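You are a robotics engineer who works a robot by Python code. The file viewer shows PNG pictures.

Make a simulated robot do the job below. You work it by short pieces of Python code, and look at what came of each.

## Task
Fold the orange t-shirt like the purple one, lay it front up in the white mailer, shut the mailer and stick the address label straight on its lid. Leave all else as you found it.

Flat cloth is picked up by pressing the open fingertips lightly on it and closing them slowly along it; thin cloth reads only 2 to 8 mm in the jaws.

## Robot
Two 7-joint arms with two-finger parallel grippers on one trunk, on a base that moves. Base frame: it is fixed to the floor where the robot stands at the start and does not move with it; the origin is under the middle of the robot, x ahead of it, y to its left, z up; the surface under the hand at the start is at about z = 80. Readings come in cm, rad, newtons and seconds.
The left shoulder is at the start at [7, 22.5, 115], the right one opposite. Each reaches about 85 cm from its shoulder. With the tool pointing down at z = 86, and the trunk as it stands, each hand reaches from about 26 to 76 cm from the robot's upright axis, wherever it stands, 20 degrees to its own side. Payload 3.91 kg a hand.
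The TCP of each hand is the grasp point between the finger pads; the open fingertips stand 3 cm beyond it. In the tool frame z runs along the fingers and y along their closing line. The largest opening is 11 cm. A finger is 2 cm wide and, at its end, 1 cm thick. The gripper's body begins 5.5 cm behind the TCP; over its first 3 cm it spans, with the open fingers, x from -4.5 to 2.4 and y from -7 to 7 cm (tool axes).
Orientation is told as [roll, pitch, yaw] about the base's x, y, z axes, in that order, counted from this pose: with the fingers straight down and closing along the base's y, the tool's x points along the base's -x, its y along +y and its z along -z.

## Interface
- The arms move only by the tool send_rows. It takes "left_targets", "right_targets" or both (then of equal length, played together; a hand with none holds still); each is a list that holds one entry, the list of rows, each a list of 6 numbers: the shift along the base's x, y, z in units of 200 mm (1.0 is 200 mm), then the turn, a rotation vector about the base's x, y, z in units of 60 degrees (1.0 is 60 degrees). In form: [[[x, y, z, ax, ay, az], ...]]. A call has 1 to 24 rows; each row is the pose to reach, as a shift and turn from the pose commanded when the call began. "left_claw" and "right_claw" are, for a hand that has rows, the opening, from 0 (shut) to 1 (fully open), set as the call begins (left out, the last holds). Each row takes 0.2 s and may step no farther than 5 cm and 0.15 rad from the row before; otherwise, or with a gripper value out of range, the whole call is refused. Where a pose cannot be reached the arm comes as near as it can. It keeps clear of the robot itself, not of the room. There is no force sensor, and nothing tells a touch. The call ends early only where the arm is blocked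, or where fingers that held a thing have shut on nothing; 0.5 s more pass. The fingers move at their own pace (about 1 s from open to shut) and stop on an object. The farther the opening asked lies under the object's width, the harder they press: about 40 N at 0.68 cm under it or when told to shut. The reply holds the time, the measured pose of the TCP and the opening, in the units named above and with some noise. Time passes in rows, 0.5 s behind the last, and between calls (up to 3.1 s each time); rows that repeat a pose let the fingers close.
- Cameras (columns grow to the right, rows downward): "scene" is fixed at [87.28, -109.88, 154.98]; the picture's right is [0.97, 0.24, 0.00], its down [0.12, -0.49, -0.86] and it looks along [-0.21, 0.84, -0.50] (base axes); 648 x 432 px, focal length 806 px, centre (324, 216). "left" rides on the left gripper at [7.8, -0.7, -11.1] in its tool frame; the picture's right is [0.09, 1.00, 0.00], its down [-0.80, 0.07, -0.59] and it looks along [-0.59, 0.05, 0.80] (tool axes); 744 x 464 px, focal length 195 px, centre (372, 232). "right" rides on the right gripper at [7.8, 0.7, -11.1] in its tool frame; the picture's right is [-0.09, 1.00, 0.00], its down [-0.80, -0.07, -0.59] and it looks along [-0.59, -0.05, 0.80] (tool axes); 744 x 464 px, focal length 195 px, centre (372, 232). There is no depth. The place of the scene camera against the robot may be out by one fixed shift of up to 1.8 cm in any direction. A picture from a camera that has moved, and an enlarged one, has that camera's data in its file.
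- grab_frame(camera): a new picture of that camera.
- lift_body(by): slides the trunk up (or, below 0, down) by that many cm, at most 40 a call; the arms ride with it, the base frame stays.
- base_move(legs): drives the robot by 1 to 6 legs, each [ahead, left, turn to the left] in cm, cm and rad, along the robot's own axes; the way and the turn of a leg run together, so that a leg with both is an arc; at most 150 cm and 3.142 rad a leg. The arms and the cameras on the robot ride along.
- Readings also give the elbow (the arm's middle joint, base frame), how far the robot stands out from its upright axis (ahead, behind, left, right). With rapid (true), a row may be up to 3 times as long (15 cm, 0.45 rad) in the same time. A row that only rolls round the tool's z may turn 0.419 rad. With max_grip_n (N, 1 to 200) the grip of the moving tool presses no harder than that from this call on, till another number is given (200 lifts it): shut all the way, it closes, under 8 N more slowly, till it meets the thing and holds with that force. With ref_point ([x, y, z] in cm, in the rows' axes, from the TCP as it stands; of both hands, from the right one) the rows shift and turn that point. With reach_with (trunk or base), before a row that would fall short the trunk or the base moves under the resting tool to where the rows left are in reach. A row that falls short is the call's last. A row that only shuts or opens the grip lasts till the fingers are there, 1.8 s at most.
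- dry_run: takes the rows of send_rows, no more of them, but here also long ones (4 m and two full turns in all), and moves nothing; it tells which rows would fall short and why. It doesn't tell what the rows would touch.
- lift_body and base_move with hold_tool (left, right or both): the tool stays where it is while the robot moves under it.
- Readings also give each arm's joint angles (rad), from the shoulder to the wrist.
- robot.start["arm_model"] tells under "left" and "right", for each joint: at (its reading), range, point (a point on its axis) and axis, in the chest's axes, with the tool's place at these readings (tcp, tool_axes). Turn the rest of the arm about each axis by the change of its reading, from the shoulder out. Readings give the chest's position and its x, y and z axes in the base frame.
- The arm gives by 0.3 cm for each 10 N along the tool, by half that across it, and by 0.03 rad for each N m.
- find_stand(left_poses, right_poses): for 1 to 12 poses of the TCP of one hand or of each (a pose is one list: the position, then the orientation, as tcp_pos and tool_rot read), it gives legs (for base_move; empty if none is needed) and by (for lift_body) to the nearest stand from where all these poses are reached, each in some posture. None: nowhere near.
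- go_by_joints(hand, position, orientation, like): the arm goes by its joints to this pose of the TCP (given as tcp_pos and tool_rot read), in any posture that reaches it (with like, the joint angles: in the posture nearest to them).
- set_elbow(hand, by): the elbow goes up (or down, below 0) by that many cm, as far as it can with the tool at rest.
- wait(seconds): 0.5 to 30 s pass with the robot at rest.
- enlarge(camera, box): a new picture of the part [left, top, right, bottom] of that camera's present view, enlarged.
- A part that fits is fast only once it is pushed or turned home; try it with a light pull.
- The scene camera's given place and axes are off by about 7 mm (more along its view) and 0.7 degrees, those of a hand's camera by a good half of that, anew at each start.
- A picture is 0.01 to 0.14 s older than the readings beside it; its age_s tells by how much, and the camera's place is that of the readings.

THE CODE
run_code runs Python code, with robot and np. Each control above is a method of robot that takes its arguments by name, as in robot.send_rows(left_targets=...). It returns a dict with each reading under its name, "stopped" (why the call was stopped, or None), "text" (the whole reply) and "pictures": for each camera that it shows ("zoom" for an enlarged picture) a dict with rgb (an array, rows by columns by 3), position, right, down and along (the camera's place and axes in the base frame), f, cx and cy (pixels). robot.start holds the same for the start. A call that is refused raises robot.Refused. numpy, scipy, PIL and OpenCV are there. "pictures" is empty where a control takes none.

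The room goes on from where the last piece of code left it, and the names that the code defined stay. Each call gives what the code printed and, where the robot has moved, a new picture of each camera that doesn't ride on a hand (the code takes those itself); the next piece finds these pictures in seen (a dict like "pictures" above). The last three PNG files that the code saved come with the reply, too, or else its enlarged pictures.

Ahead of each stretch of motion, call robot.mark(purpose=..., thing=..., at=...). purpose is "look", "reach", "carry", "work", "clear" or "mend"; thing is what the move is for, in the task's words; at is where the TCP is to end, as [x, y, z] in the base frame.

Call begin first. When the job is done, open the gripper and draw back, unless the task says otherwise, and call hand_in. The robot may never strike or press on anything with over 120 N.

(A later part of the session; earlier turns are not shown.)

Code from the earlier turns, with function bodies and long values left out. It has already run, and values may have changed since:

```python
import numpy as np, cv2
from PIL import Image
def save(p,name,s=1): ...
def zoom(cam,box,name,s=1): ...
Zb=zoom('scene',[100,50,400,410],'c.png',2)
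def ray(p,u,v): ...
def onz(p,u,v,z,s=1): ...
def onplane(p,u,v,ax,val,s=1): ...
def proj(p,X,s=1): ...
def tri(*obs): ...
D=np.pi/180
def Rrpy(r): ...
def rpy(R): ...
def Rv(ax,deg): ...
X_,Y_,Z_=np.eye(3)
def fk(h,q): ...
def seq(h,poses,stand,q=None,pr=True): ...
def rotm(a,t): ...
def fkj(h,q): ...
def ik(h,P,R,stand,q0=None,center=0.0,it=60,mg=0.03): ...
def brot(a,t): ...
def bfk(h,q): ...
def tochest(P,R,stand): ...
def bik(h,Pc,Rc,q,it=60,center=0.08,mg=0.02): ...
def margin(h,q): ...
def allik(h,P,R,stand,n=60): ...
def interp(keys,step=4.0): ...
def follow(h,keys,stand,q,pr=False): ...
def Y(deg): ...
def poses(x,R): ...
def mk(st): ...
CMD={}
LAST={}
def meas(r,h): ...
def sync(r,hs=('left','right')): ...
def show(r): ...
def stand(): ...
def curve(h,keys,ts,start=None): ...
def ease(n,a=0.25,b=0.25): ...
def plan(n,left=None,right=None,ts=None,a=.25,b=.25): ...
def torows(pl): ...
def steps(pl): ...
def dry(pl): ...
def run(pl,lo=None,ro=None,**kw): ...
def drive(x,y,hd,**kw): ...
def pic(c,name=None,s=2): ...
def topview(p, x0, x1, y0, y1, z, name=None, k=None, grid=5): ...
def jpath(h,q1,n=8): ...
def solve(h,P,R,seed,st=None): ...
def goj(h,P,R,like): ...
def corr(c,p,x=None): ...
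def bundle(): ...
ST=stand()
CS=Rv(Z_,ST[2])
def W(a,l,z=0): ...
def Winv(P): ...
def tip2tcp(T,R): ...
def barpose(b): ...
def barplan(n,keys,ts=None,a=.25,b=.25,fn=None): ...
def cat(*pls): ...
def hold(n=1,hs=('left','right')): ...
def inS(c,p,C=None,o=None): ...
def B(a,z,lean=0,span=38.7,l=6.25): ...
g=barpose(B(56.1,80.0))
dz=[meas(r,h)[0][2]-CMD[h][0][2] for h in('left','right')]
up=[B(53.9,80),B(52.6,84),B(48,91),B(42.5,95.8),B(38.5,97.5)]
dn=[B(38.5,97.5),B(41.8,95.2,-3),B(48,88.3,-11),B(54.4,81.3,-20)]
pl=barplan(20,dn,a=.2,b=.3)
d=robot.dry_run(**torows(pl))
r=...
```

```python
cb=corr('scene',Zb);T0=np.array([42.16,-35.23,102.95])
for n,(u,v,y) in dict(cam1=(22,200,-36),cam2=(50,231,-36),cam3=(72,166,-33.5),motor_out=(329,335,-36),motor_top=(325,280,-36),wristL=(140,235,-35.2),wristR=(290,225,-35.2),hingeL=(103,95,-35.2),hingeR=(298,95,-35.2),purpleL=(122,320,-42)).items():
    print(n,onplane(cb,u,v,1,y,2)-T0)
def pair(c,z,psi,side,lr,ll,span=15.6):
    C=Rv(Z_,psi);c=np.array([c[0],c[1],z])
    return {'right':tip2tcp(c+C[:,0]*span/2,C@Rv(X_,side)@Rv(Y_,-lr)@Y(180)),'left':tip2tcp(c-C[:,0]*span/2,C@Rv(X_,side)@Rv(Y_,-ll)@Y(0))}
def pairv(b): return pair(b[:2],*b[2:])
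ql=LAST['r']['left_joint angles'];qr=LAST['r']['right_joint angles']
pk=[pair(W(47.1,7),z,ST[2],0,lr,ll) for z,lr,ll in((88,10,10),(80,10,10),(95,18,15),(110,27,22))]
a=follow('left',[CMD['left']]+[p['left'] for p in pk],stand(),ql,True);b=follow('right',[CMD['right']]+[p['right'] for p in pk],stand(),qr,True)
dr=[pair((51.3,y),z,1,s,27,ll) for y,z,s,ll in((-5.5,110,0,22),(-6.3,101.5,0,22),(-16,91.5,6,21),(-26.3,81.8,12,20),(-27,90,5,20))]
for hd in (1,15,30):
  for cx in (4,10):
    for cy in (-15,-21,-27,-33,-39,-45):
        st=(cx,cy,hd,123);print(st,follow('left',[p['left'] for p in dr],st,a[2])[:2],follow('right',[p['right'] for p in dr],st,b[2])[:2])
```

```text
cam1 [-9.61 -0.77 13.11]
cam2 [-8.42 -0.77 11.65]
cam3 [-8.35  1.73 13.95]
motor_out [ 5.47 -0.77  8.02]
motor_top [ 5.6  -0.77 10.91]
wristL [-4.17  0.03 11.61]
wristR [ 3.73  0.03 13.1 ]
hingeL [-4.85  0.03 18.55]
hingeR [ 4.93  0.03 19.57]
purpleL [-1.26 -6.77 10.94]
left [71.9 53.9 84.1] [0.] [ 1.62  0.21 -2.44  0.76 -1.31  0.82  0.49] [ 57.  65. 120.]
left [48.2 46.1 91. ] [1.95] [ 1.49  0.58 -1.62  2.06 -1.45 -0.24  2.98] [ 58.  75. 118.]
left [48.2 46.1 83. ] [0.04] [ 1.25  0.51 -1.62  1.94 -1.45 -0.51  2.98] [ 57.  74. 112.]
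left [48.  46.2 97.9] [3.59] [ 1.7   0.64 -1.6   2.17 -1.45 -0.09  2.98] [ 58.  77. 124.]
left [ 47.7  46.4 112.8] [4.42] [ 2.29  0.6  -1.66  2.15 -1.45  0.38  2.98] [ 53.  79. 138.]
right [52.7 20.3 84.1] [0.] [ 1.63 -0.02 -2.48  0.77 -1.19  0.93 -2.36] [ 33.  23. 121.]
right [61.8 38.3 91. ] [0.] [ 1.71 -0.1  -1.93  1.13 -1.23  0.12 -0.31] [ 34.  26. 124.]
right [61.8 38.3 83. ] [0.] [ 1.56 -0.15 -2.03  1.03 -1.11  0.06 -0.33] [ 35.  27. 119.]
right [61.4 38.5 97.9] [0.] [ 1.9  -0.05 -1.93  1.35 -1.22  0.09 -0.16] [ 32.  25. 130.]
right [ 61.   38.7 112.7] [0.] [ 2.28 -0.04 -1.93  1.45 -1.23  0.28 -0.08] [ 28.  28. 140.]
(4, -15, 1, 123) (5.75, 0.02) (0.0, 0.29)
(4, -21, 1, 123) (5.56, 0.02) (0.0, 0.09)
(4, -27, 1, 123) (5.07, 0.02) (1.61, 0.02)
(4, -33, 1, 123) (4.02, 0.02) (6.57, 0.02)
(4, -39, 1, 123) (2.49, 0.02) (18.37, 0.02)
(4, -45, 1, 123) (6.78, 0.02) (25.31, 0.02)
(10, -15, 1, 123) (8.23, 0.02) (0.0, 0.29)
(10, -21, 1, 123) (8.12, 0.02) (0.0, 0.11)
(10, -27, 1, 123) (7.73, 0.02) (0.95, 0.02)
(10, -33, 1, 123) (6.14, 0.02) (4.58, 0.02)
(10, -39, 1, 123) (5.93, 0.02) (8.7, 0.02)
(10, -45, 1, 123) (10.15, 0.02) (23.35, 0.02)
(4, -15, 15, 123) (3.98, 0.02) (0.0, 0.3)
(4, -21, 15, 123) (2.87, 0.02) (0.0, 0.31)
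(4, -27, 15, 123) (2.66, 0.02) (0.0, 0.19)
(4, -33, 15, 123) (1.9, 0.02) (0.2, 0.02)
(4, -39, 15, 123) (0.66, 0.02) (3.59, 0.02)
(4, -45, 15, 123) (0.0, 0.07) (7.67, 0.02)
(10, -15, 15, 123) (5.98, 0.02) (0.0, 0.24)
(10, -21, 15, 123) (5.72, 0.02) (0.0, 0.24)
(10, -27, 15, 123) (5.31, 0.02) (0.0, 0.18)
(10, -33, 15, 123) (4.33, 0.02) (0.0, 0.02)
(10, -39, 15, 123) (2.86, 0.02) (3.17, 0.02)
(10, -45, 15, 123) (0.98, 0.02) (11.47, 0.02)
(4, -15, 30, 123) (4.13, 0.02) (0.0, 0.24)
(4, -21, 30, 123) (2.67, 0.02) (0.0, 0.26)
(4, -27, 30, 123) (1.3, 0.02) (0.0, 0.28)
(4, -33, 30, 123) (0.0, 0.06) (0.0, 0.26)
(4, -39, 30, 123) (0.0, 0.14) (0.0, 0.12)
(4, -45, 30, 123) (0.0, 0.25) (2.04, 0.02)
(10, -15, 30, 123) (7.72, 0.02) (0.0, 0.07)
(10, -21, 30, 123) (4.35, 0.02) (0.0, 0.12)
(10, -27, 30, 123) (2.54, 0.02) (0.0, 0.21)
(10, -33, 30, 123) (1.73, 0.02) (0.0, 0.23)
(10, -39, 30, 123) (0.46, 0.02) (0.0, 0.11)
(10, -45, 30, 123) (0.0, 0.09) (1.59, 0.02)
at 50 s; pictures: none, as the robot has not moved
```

```python
sl2=[1.4,.6,-1.7,1.9,-1.3,-.3,2.4];sr2=[1.7,.3,-2,1.2,-1.2,.2,0]
pk=[pair(W(47.1,7),z,ST[2],0,lr,ll) for z,lr,ll in((88,8,8),(80,8,8),(95,18,15),(110,27,22))]
for cz in (121,126):
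  for hd in (-10,0,12):
    for cx in (4,10):
      o=[]
      for cy in (48,42,36,30):
        st=(cx,cy,hd,cz);o.append((cy,follow('left',[p['left'] for p in pk],st,sl2)[:2],follow('right',[p['right'] for p in pk],st,sr2)[:2]))
      print(cz,hd,cx,o)
for cz in (121,126):
  for hd in (25,32,40):
    for cx in (4,9):
      o=[]
      for cy in (-32,-38,-44,-50):
        st=(cx,cy,hd,cz);o.append((cy,follow('left',[p['left'] for p in dr],st,sl2)[:2],follow('right',[p['right'] for p in dr],st,sr2)[:2]))
      print(cz,hd,cx,o)
```

```text
121 -10 4 [(48, (0.0, 0.19), (0.0, 0.19)), (42, (0.0, 0.18), (0.0, 0.09)), (36, (0.0, 0.11), (1.74, 0.02)), (30, (0.0, 0.02), (4.81, 0.02))]
121 -10 10 [(48, (0.18, 0.02), (0.0, 0.21)), (42, (0.0, 0.08), (0.0, 0.2)), (36, (1.13, 0.02), (0.0, 0.07)), (30, (1.4, 0.02), (1.98, 0.02))]
121 0 4 [(48, (0.0, 0.26), (0.0, 0.17)), (42, (0.0, 0.26), (0.0, 0.17)), (36, (0.0, 0.23), (0.0, 0.14)), (30, (0.0, 0.16), (0.54, 0.02))]
121 0 10 [(48, (0.0, 0.09), (0.0, 0.18)), (42, (0.0, 0.18), (0.0, 0.19)), (36, (0.0, 0.13), (0.0, 0.18)), (30, (0.0, 0.09), (0.0, 0.07))]
121 12 4 [(48, (0.0, 0.27), (0.0, 0.1)), (42, (0.0, 0.32), (0.0, 0.13)), (36, (0.0, 0.32), (0.0, 0.14)), (30, (0.0, 0.29), (0.0, 0.12))]
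121 12 10 [(48, (0.0, 0.23), (0.0, 0.1)), (42, (0.0, 0.3), (0.0, 0.15)), (36, (0.0, 0.3), (0.0, 0.17)), (30, (0.0, 0.26), (0.0, 0.16))]
126 -10 4 [(48, (0.0, 0.17), (0.0, 0.17)), (42, (0.0, 0.18), (0.0, 0.02)), (36, (0.0, 0.12), (0.09, 0.02)), (30, (0.0, 0.03), (5.38, 0.02))]
126 -10 10 [(48, (0.47, 0.02), (0.0, 0.2)), (42, (0.0, 0.05), (0.0, 0.18)), (36, (2.72, 0.02), (0.0, 0.04)), (30, (2.35, 0.02), (2.39, 0.02))]
126 0 4 [(48, (0.0, 0.25), (0.0, 0.16)), (42, (0.0, 0.25), (0.0, 0.16)), (36, (0.0, 0.23), (0.0, 0.13)), (30, (0.0, 0.17), (4.2, 0.02))]
126 0 10 [(48, (0.0, 0.07), (0.0, 0.18)), (42, (0.0, 0.16), (0.0, 0.18)), (36, (0.0, 0.1), (0.0, 0.17)), (30, (0.0, 0.06), (0.0, 0.08))]
126 12 4 [(48, (0.0, 0.27), (0.0, 0.1)), (42, (0.0, 0.3), (0.0, 0.13)), (36, (0.0, 0.31), (0.0, 0.14)), (30, (0.0, 0.29), (0.0, 0.12))]
126 12 10 [(48, (0.0, 0.22), (0.0, 0.11)), (42, (0.0, 0.29), (0.0, 0.15)), (36, (0.0, 0.28), (0.0, 0.16)), (30, (0.0, 0.23), (0.0, 0.15))]
121 25 4 [(-32, (0.52, 0.02), (0.0, 0.25)), (-38, (0.0, 0.02), (0.0, 0.02)), (-44, (0.0, 0.14), (3.25, 0.02)), (-50, (0.0, 0.27), (7.02, 0.02))]
121 25 9 [(-32, (2.75, 0.02), (0.0, 0.23)), (-38, (1.51, 0.02), (0.0, 0.04)), (-44, (0.0, 0.02), (2.84, 0.02)), (-50, (0.0, 0.19), (6.35, 0.02))]
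121 32 4 [(-32, (0.0, 0.02), (0.0, 0.26)), (-38, (0.0, 0.12), (0.0, 0.21)), (-44, (0.0, 0.23), (1.02, 0.02)), (-50, (0.0, 0.3), (5.16, 0.02))]
121 32 9 [(-32, (1.41, 0.02), (0.0, 0.21)), (-38, (0.24, 0.02), (0.0, 0.19)), (-44, (0.0, 0.09), (0.59, 0.02)), (-50, (0.0, 0.27), (3.98, 0.02))]
121 40 4 [(-32, (1.15, 0.02), (0.0, 0.18)), (-38, (0.0, 0.04), (0.0, 0.21)), (-44, (0.0, 0.21), (0.0, 0.15)), (-50, (0.0, 0.32), (1.81, 0.02))]
121 40 9 [(-32, (0.99, 0.02), (0.0, 0.11)), (-38, (0.0, 0.09), (0.0, 0.17)), (-44, (0.0, 0.21), (0.0, 0.17)), (-50, (0.0, 0.31), (1.43, 0.02))]
126 25 4 [(-32, (0.0, 0.03), (0.0, 0.26)), (-38, (0.0, 0.1), (0.0, 0.04)), (-44, (0.0, 0.22), (1.24, 0.02)), (-50, (0.0, 0.28), (6.77, 0.02))]
126 25 9 [(-32, (1.77, 0.02), (0.0, 0.24)), (-38, (0.6, 0.02), (0.0, 0.04)), (-44, (0.0, 0.08), (2.48, 0.02)), (-50, (0.0, 0.23), (6.11, 0.02))]
126 32 4 [(-32, (0.0, 0.03), (0.0, 0.27)), (-38, (0.0, 0.16), (0.0, 0.22)), (-44, (0.0, 0.24), (0.61, 0.02)), (-50, (0.0, 0.31), (1.39, 0.02))]
126 32 9 [(-32, (0.49, 0.02), (0.0, 0.24)), (-38, (0.0, 0.05), (0.0, 0.2)), (-44, (0.0, 0.18), (0.2, 0.02)), (-50, (0.0, 0.27), (3.55, 0.02))]
126 40 4 [(-32, (0.19, 0.02), (0.0, 0.25)), (-38, (0.0, 0.06), (0.0, 0.23)), (-44, (0.0, 0.22), (0.0, 0.17)), (-50, (0.0, 0.32), (1.46, 0.02))]
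126 40 9 [(-32, (0.17, 0.02), (0.0, 0.21)), (-38, (0.0, 0.11), (0.0, 0.21)), (-44, (0.0, 0.22), (0.0, 0.19)), (-50, (0.0, 0.3), (1.02, 0.02))]
at 50 s; pictures: none, as the robot has not moved
```

```python
def ride(pose,st_from,st_to):
    C=Rv(Z_,st_to[2]-st_from[2]);return (np.array([st_to[0],st_to[1],0])+C@(pose[0]-np.array([st_from[0],st_from[1],0])),C@pose[1])
ST2=(6,41,5)
hov=pair(W(47.1,7),95,ST[2],0,6,10,span=17)
hv={h:ride(hov[h],ST2,stand()) for h in hov}
for h in hv:print(h,Winv(hv[h][0]),rpy(CS.T@hv[h][1])/D)
w1=barpose(B(56.6,84.8,-14))
kl=[w1['left'],(W(54,22,93),CS@Y(280)),(W(46,12,98),CS@Rv(Y_,-6)@Y(308)),hv['left']]
kr=[w1['right'],(W(56,-13,93),CS@Y(238)),(W(56,-10,97),CS@Rv(Y_,-3)@Y(178)),hv['right']]
pl=plan(24,left=kl,right=kr,ts=[3,8.5,17,22],a=.1,b=.15)
d=dry(pl)
if 'every row' in d['text']:
    robot.mark(purpose='clear',thing='orange t-shirt',at=[float(v) for v in w1['left'][0]])
    r=run(hold(1),lo=2.2,ro=2.2)
    robot.mark(purpose='reach',thing='orange t-shirt, middle of its length',at=[48.7,46.1,83])
    r=run(pl,lo=6,ro=6)
    La=pic('left','l.png');Ra=pic('right','r.png');Sa=zoom('scene',[210,70,470,243],'s.png',2)
```

```text
right [56.07 -8.06 97.98] [  0.     6.   145.21]
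left [41.94  1.76 97.95] [  0.   -10.   -34.79]
 step left 2.3 0.065
 step right 1.37 0.124
every row is in reach
t 50.4 stopped: None base [11.1, 59.25, -0.52] chest 120.52
  left [71.9  54.02 84.14] [ -20.11   -0.29 -119.81] open 2.2 dP [-0.02  0.09  0.02] dR [-0.19  0.24 -0.01] q [ 1.67  0.27 -2.45  0.88 -1.25  0.8   0.55]
  right [52.7  20.28 84.11] [ -20.28   -0.11 -119.81] open 2.24 dP [ 0.01 -0.06 -0.01] dR [ 0.04  0.3  -0.01] q [ 1.66  0.01 -2.44  0.83 -1.2   0.89 -2.33]
t 56.3 stopped: None base [11.1, 59.25, -0.52] chest 120.45
  left [48.44 39.9  97.95] [  0.11  -9.91 -64.57] open 5.98 dP [ 0.07 -0.04 -0.  ] dR [ 0.13 -0.06  0.04] q [ 1.96  0.4  -1.85  2.01 -1.22  0.12  2.58]
  right [55.73 24.34 98.01] [  0.     6.07 115.51] open 6.05 dP [-0.02 -0.05  0.03] dR [-0.07 -0.03  0.1 ] q [ 1.97  0.23 -2.05  1.41 -1.27  0.33  0.18]
at 56 s; pictures: scene, l.png, r.png, s.png
```

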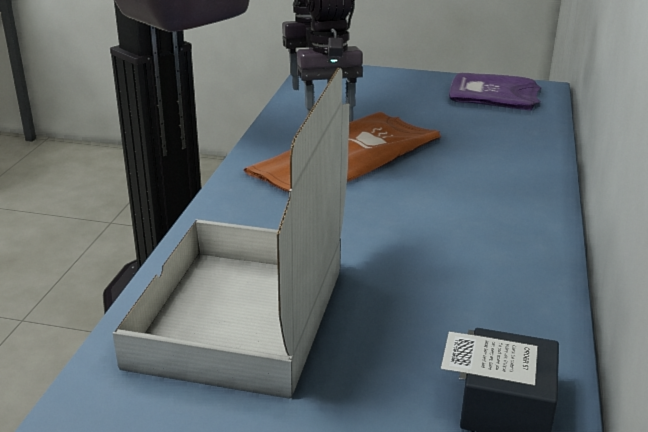

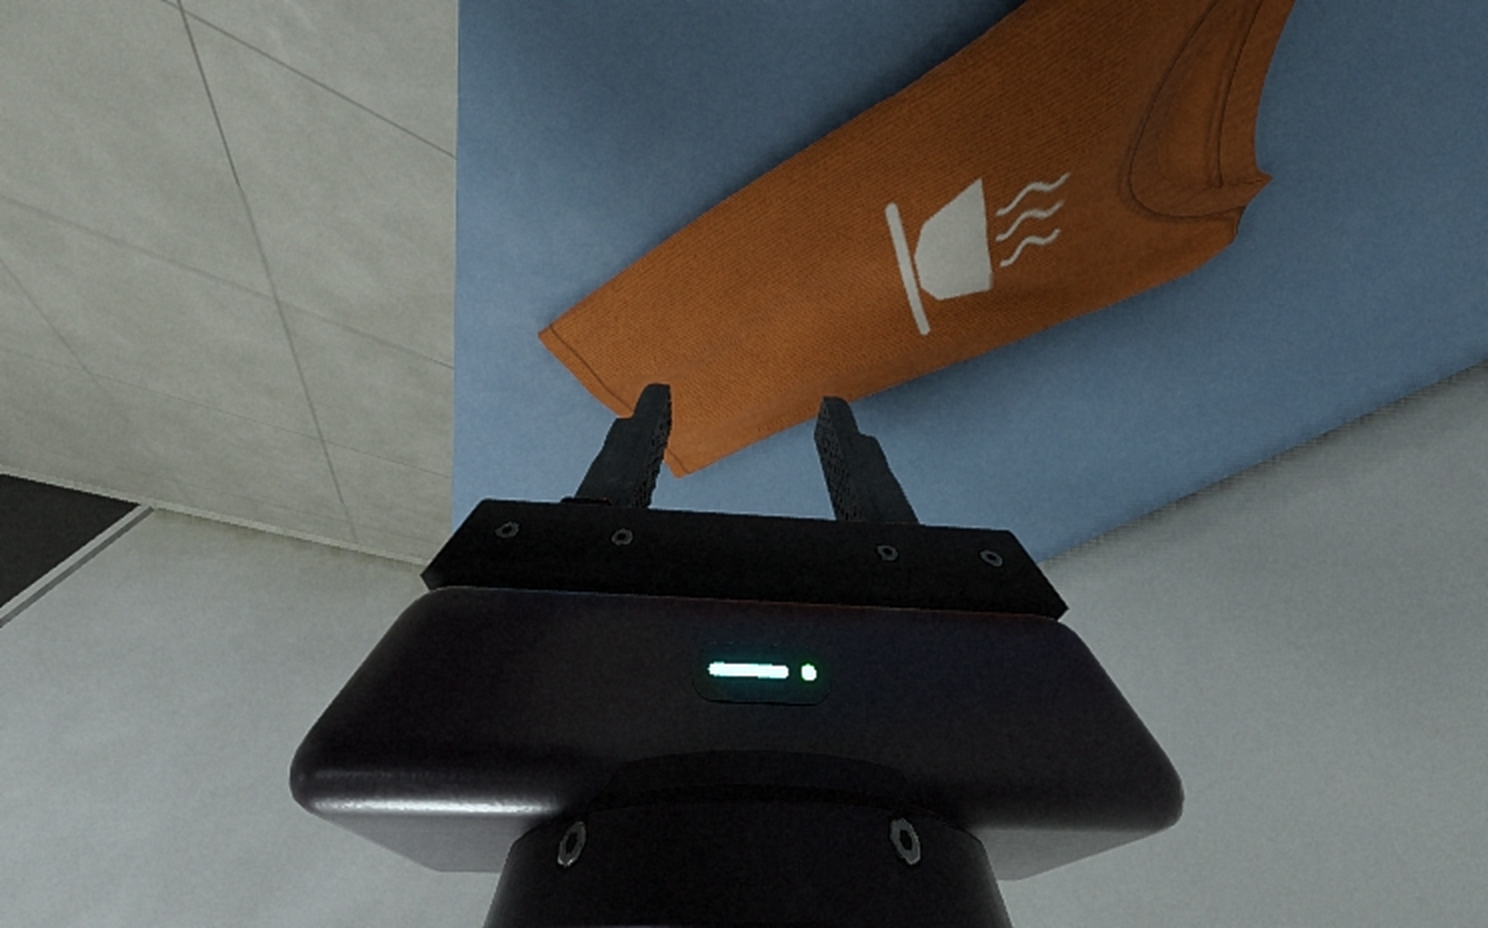

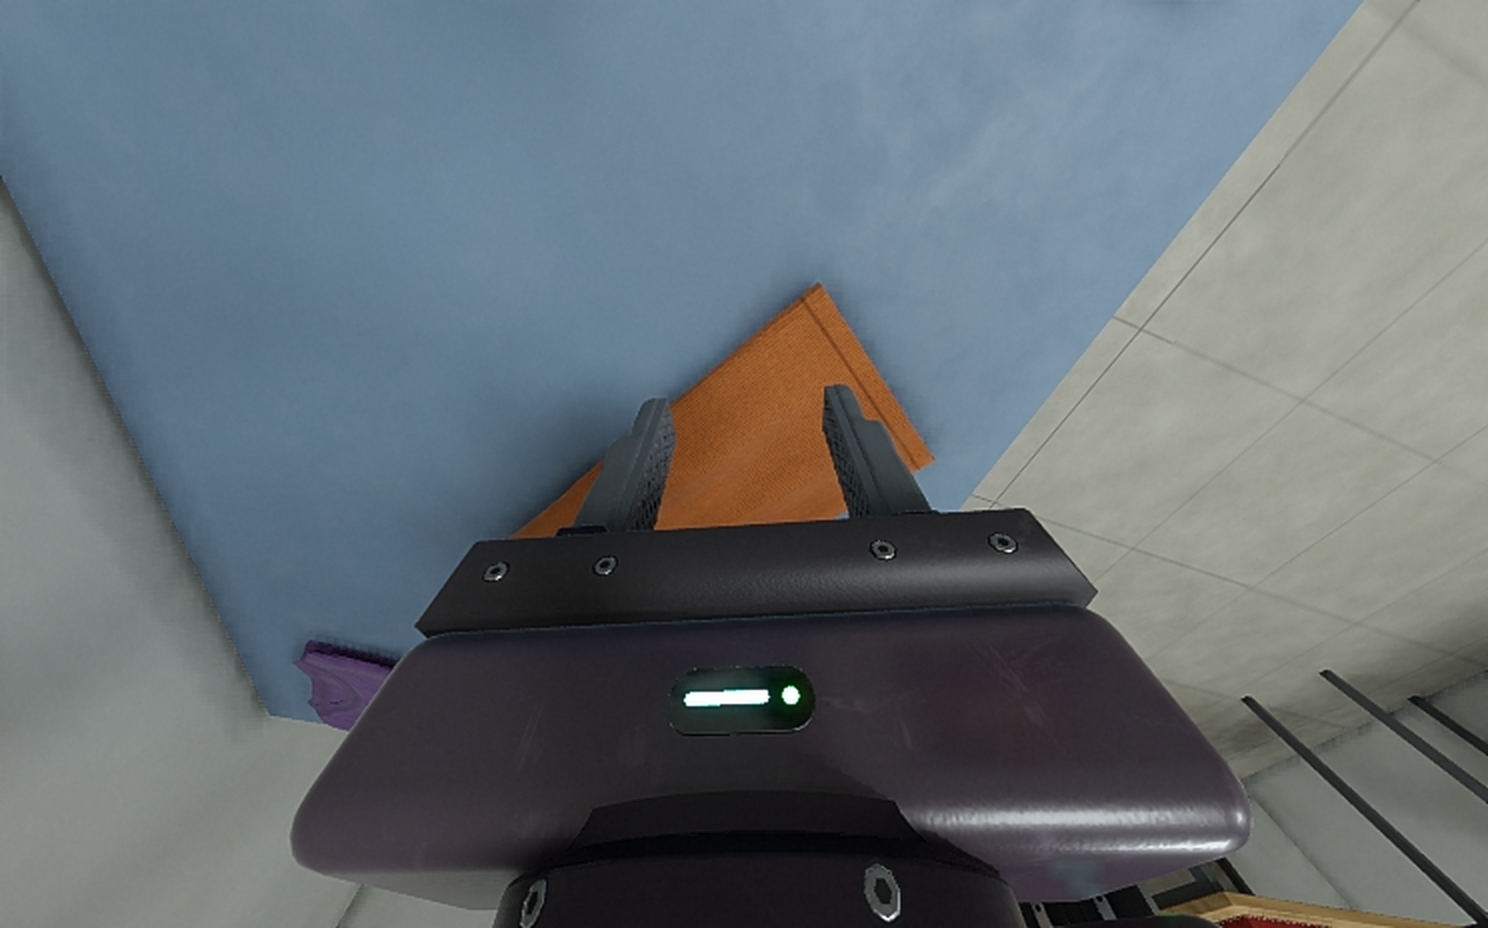

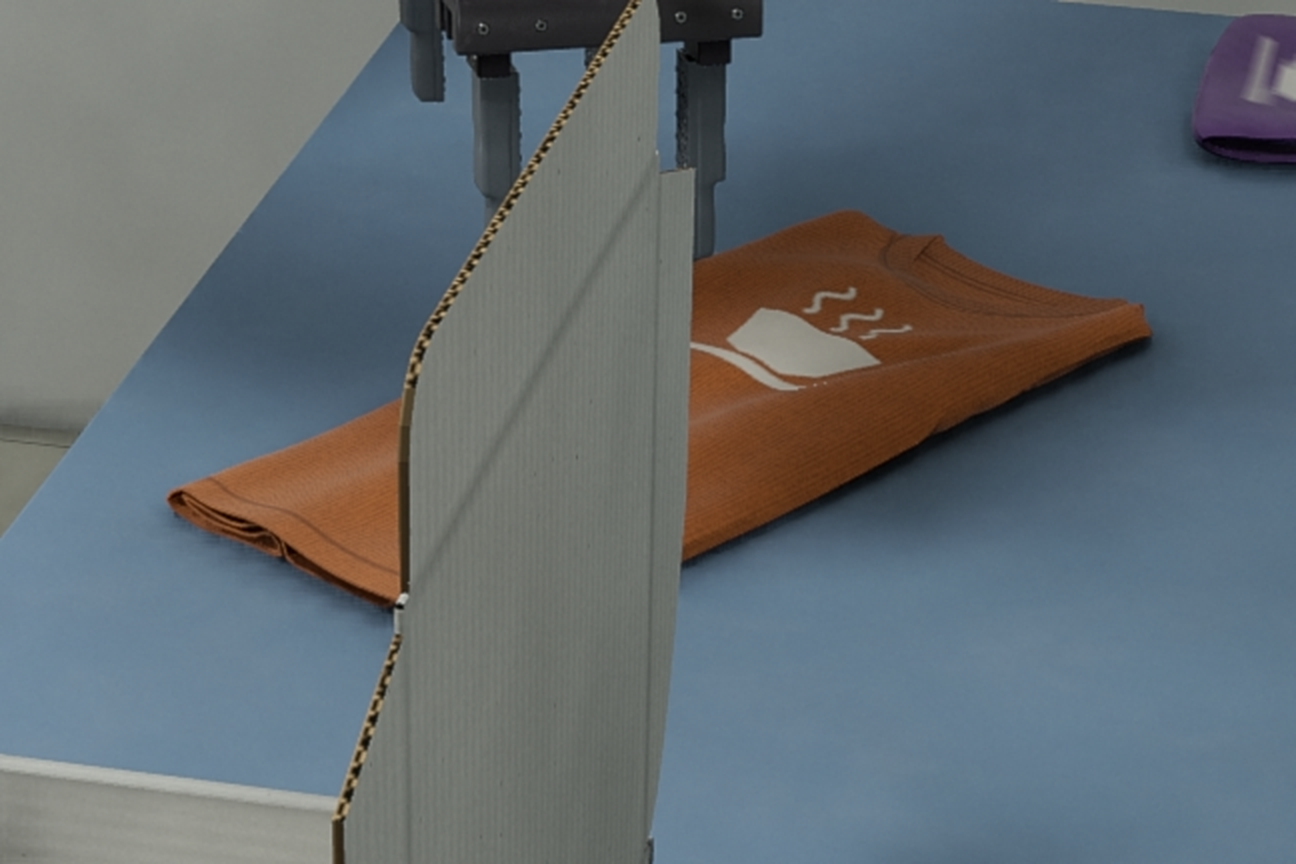

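```python
r=drive(*ST2)
Lb=pic('left','l.png');Rb=pic('right','r.png')
i1=topview(inS('left',La),34,60,-18,34,81.0,None,grid=2,k=24);i2=topview(inS('left',Lb),34,60,-18,34,81.0,None,grid=2,k=24);i3=topview(inS('right',Rb),34,60,-18,34,81.0,None,grid=2,k=24)
Image.fromarray(np.vstack([i1,i2,i3])).save('a.png')
```

```text
t 58.5 stopped: None base [5.97, 40.7, 0.079] chest 120.45
  left [47.41 46.24 97.94] [  0.11  -9.91 -30.48] open 5.98 dP [0. 0. 0.] dR [0. 0. 0.] q [ 1.96  0.4  -1.85  2.01 -1.22  0.12  2.58]
  right [62.22 37.5  97.99] [  0.11   6.07 149.6 ] open 6.05 dP [0. 0. 0.] dR [0. 0. 0.] q [ 1.97  0.23 -2.05  1.4  -1.27  0.34  0.18]
at 58 s; pictures: scene, l.png, r.png, a.png
```

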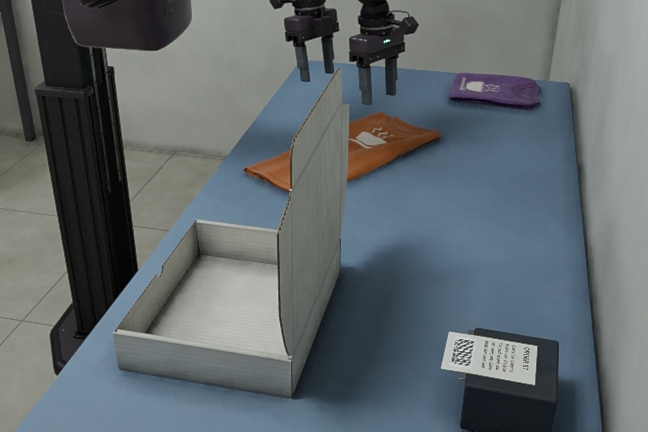

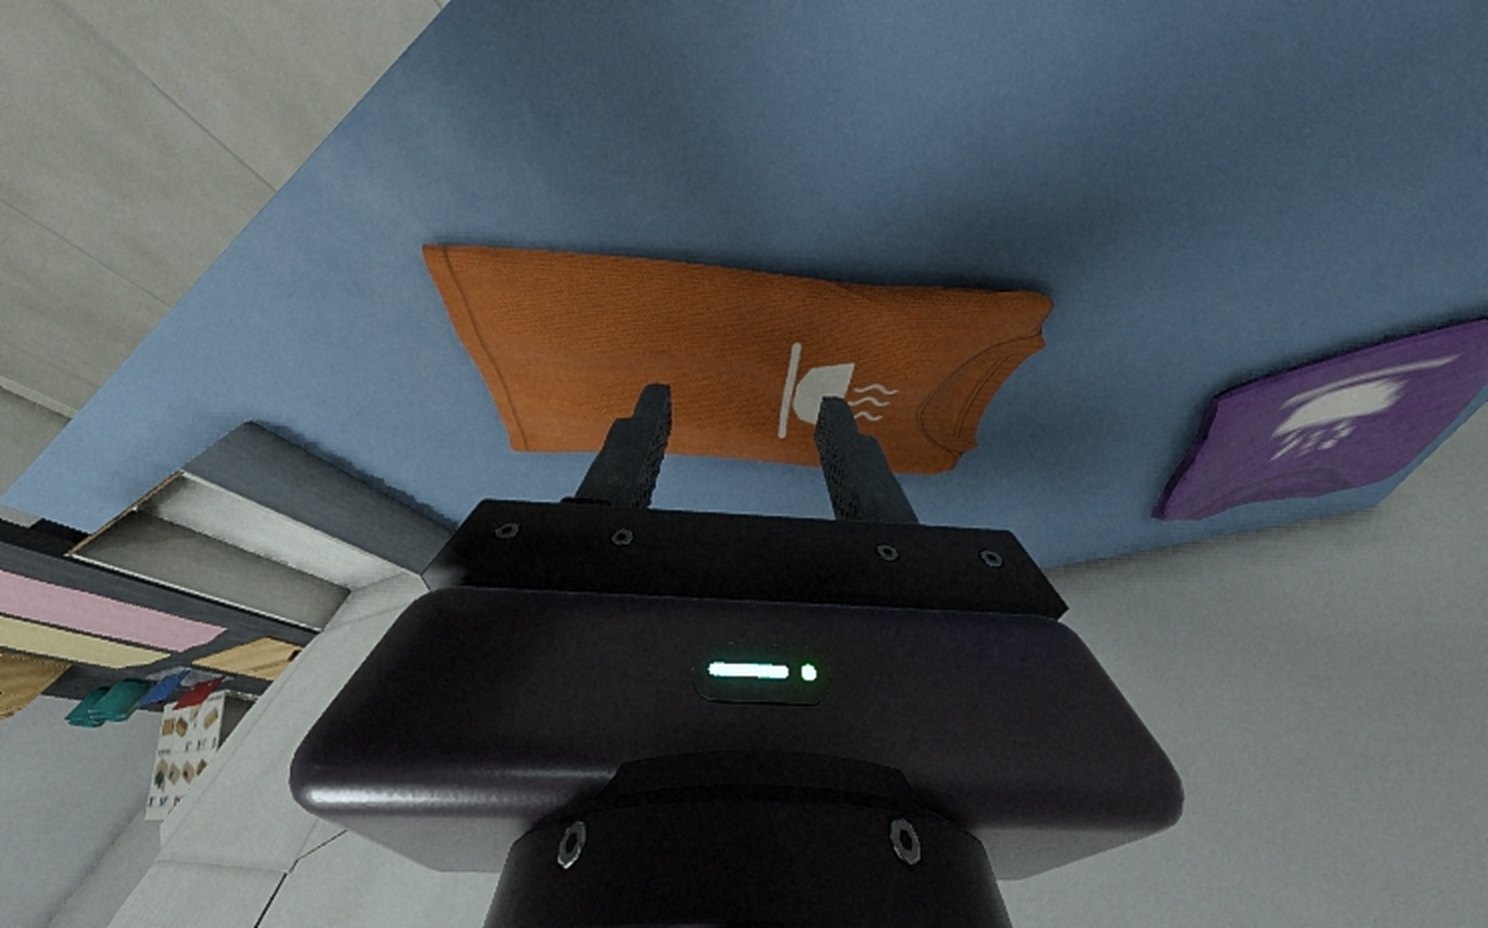

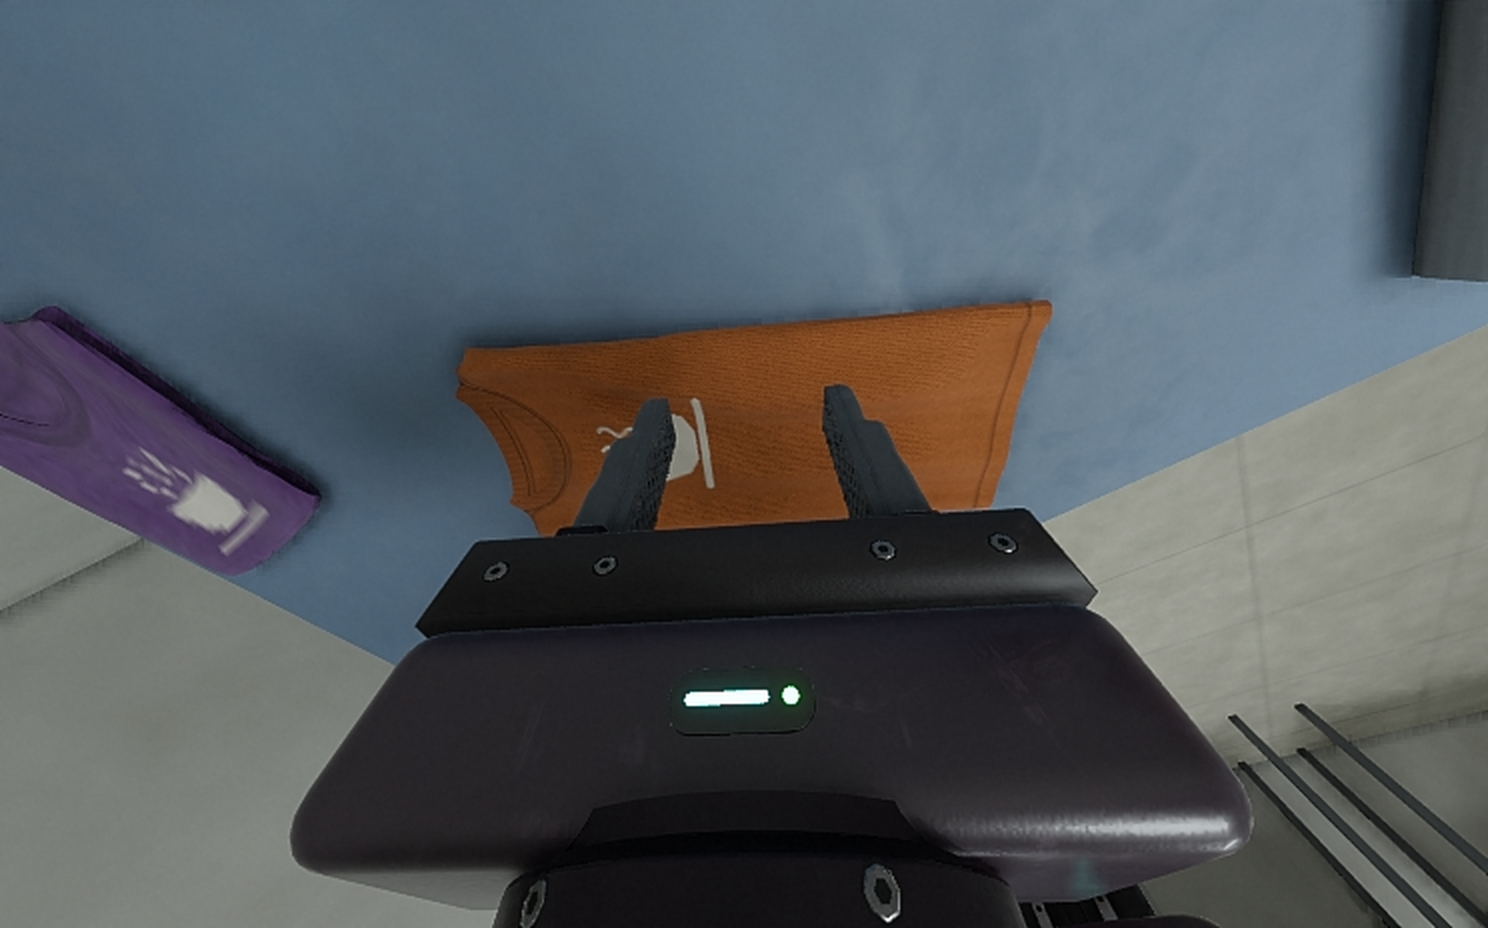

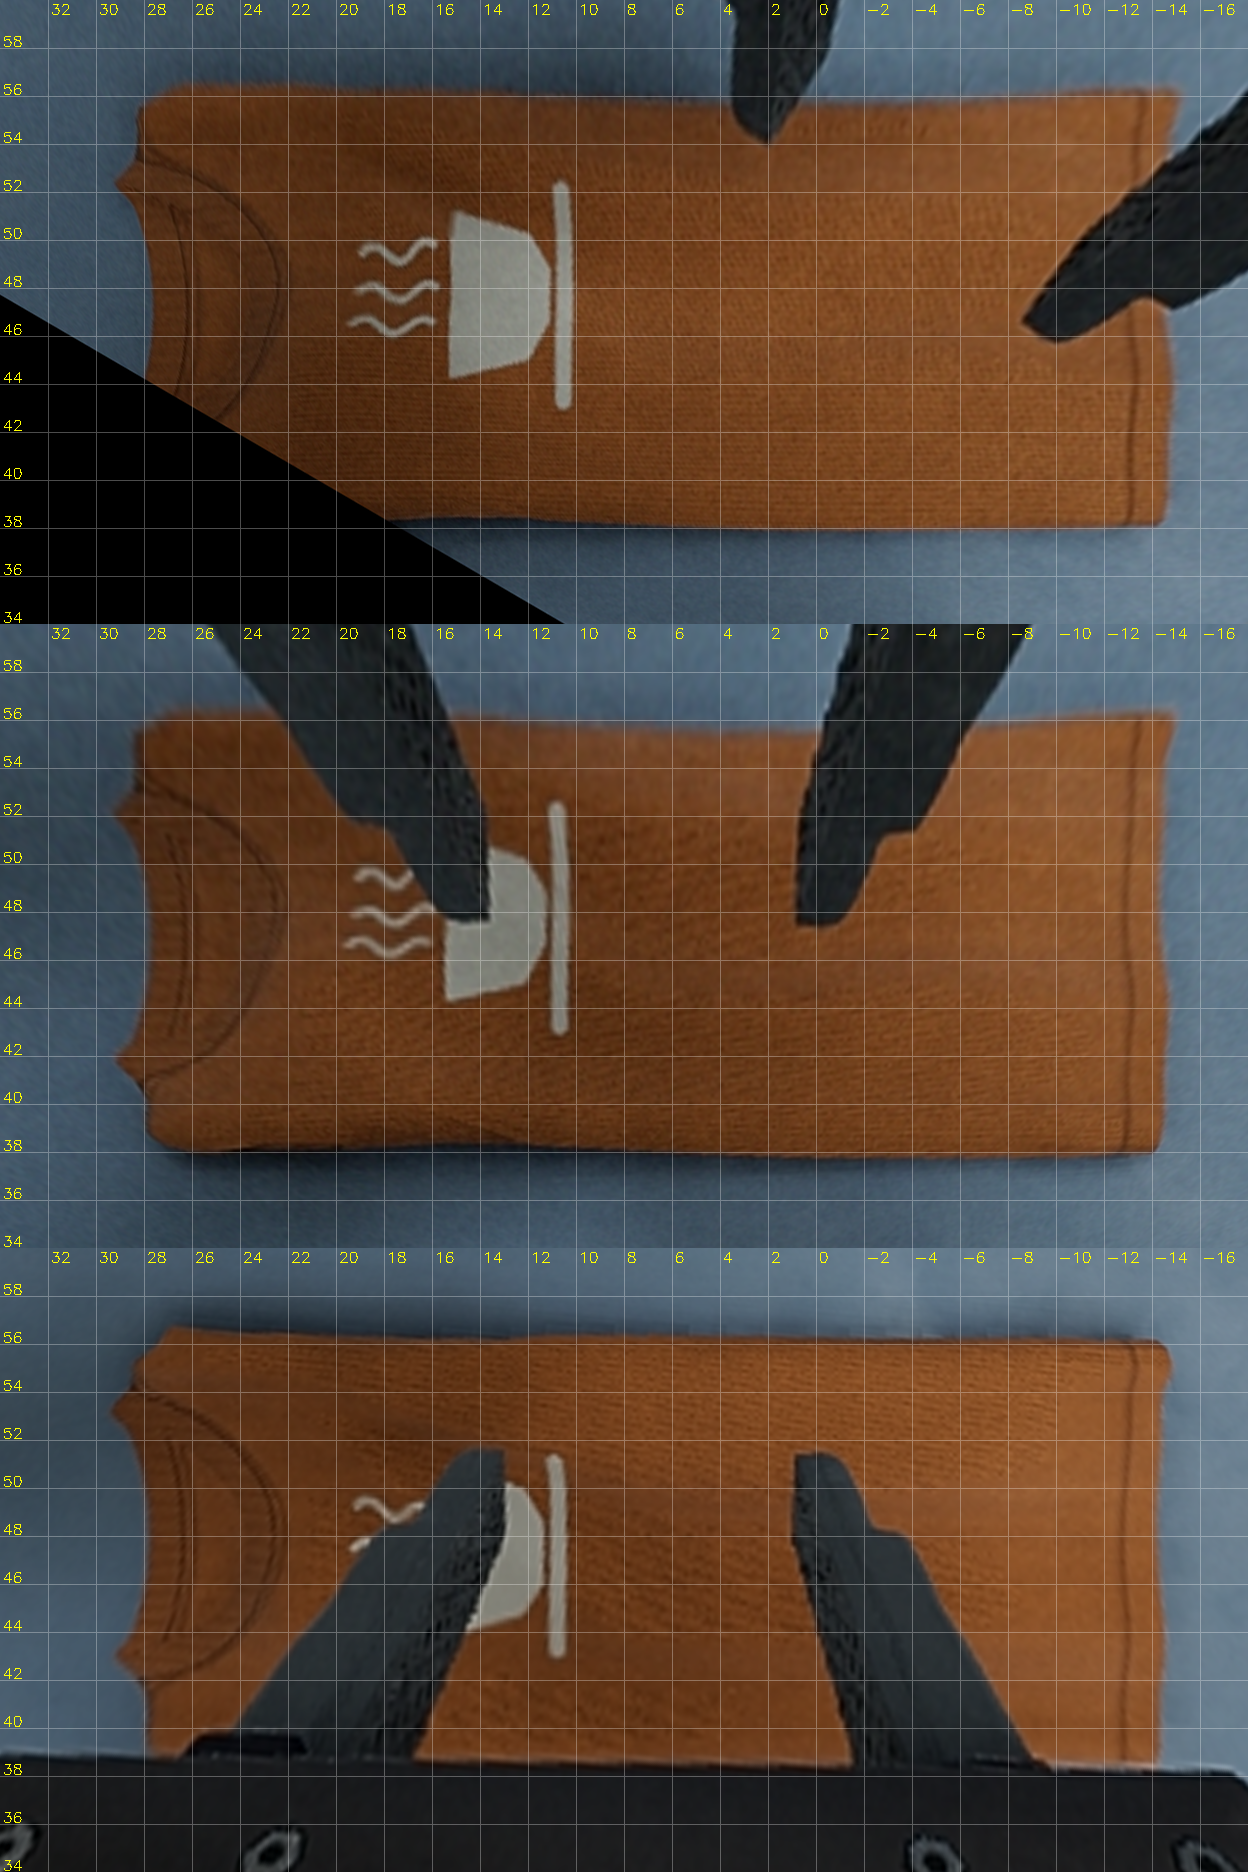

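```python
def PV(c,z,psi,side,lr,ll,span=15.1): return [c[0],c[1],z,psi,side,lr,ll,span]
def pairplan(n,keys,ts=None,a=.25,b=.25):
    K=np.array(keys,float)
    if ts is None: ts=np.r_[0,np.cumsum(np.linalg.norm(np.diff(K,axis=0)*np.array([1,1,1,.35,.3,.2,.2,.5]),axis=1))]
    return barplan(n,K,ts,a,b,fn=pairv)
cm=W(47.05,7.1)
p0=PV(cm,80.3,ST[2],0,5,5)
lift=[p0,PV(W(47.05,7.6),86,ST[2],0,7,7),PV(W(47.05,11),97,ST[2],0,15,14),PV(W(47.05,10),109.5,ST[2],0,23.5,21)]
g=pairv(p0)
test=cat(plan(3,left=[g['left']],right=[g['right']]),pairplan(8,lift))
d=dry(test)
if 'every row' in d['text']:
    robot.mark(purpose='reach',thing='orange t-shirt, middle of its length',at=[float(v) for v in g['left'][0]])
    r=run(plan(11,left=[g['left']],right=[g['right']],a=.25,b=.6))
    L3=zoom('left',[240,110,504,290],'l.png',1.5);R3=zoom('right',[240,110,504,290],'r.png',1.5)
```

```text
step left 5.99 0.052
 step right 6.0 0.06
every row is in reach
t 61.1 stopped: None base [5.97, 40.69, 0.079] chest 120.55
  left [48.62 45.84 83.46] [  0.11  -5.21 -29.79] open 5.98 dP [-0.06 -0.07  0.17] dR [-0.01 -0.24  0.01] q [ 1.67  0.26 -2.04  1.75 -1.06 -0.06  2.45]
  right [61.78 38.3  83.51] [ -0.17   4.98 150.  ] open 6.05 dP [-0.   -0.11  0.22] dR [ 0.16 -0.07 -0.19] q [ 1.69  0.15 -2.15  1.28 -1.06  0.18  0.18]
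at 61 s; pictures: scene, l.png, r.png
```

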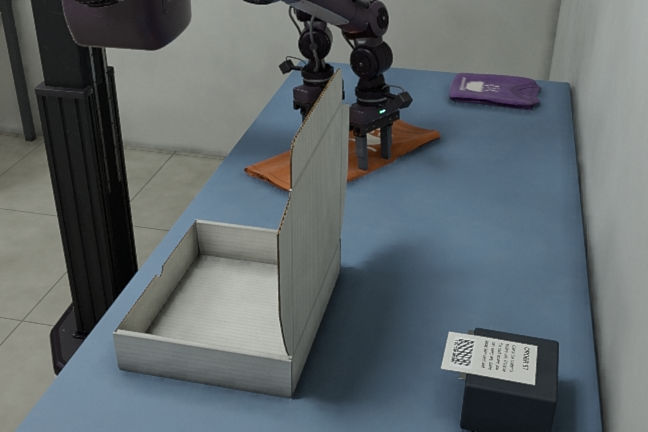

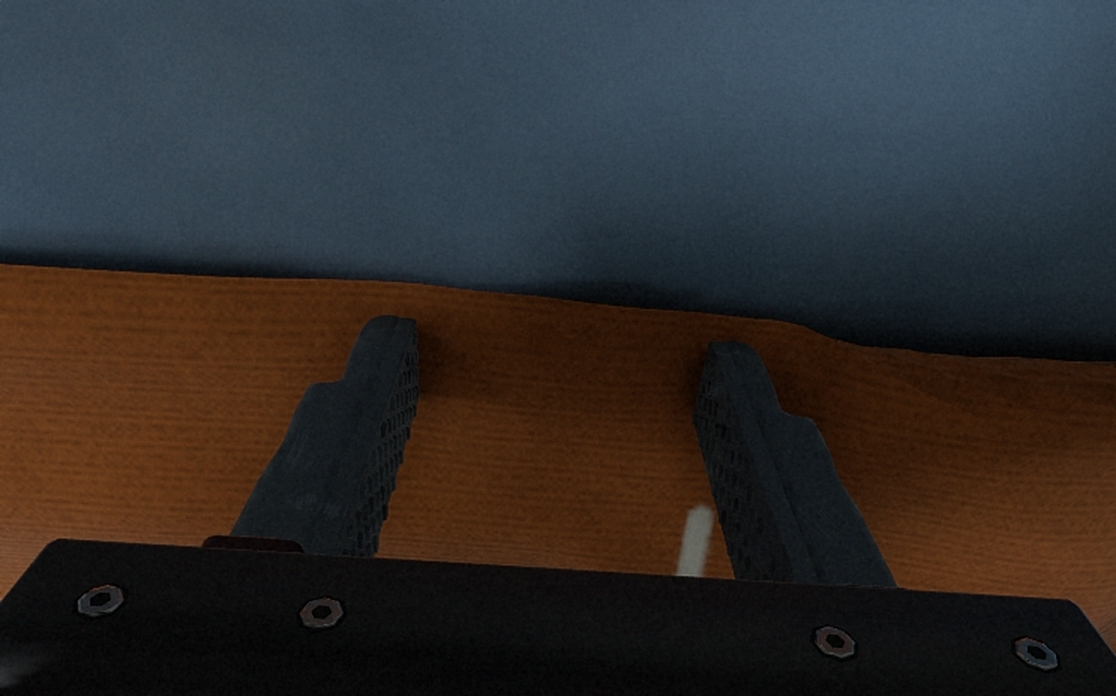

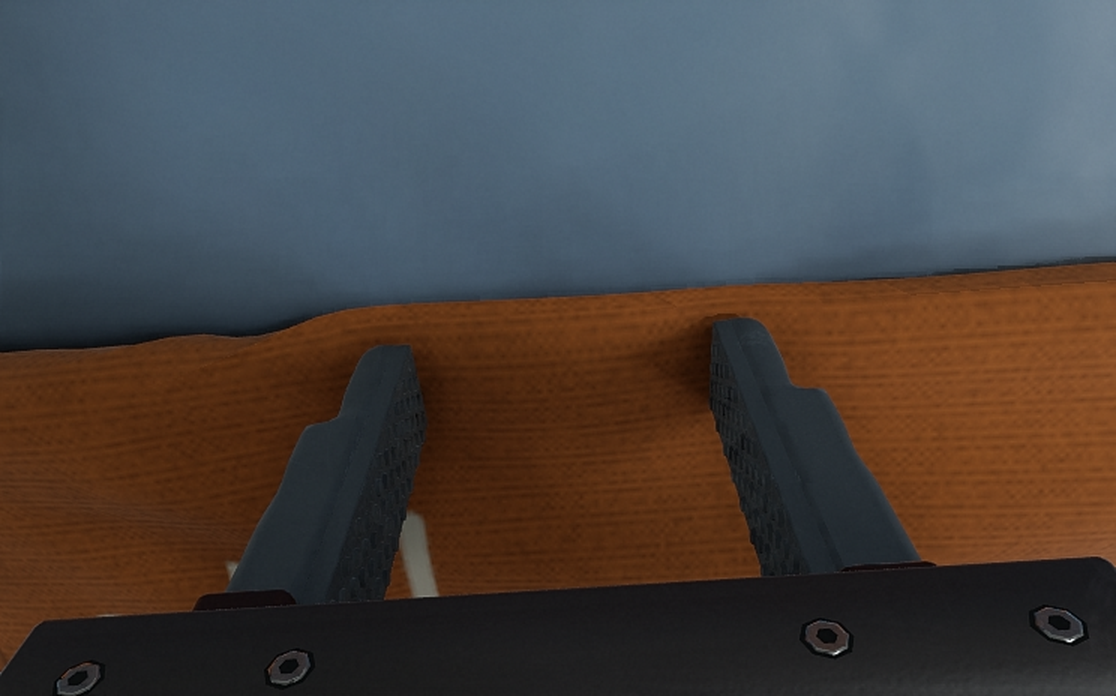

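```python
p1=PV(W(47.05,9.5),80.3,ST[2],0,5,5)
robot.mark(purpose='work',thing='orange t-shirt, pinch the half fold',at=[float(v) for v in pairv(p1)['left'][0]])
r=run(pairplan(6,[p0,p1],a=.1,b=.2),lo=0,ro=0,max_grip_n=25)
L3=zoom('left',[240,110,504,290],'l.png',1.5);R3=zoom('right',[240,110,504,290],'r.png',1.5);Sc=zoom('scene',[290,100,460,213],'s.png',2)
```

```text
t 62.7 stopped: None base [5.97, 40.69, 0.079] chest 120.47
  left [49.9  47.85 83.48] [  0.11  -4.98 -29.91] open 1.85 dP [ 0.03 -0.15  0.19] dR [ 0.11 -0.04 -0.1 ] q [ 1.69  0.3  -2.07  1.74 -1.04 -0.03  2.4 ]
  right [62.99 40.43 83.54] [ -0.17   4.93 150.  ] open 1.99 dP [ 0.01 -0.06  0.25] dR [ 0.18 -0.02 -0.19] q [ 1.67  0.07 -2.15  1.15 -1.08  0.22  0.16]
at 64 s; pictures: scene, l.png, r.png, s.png
```

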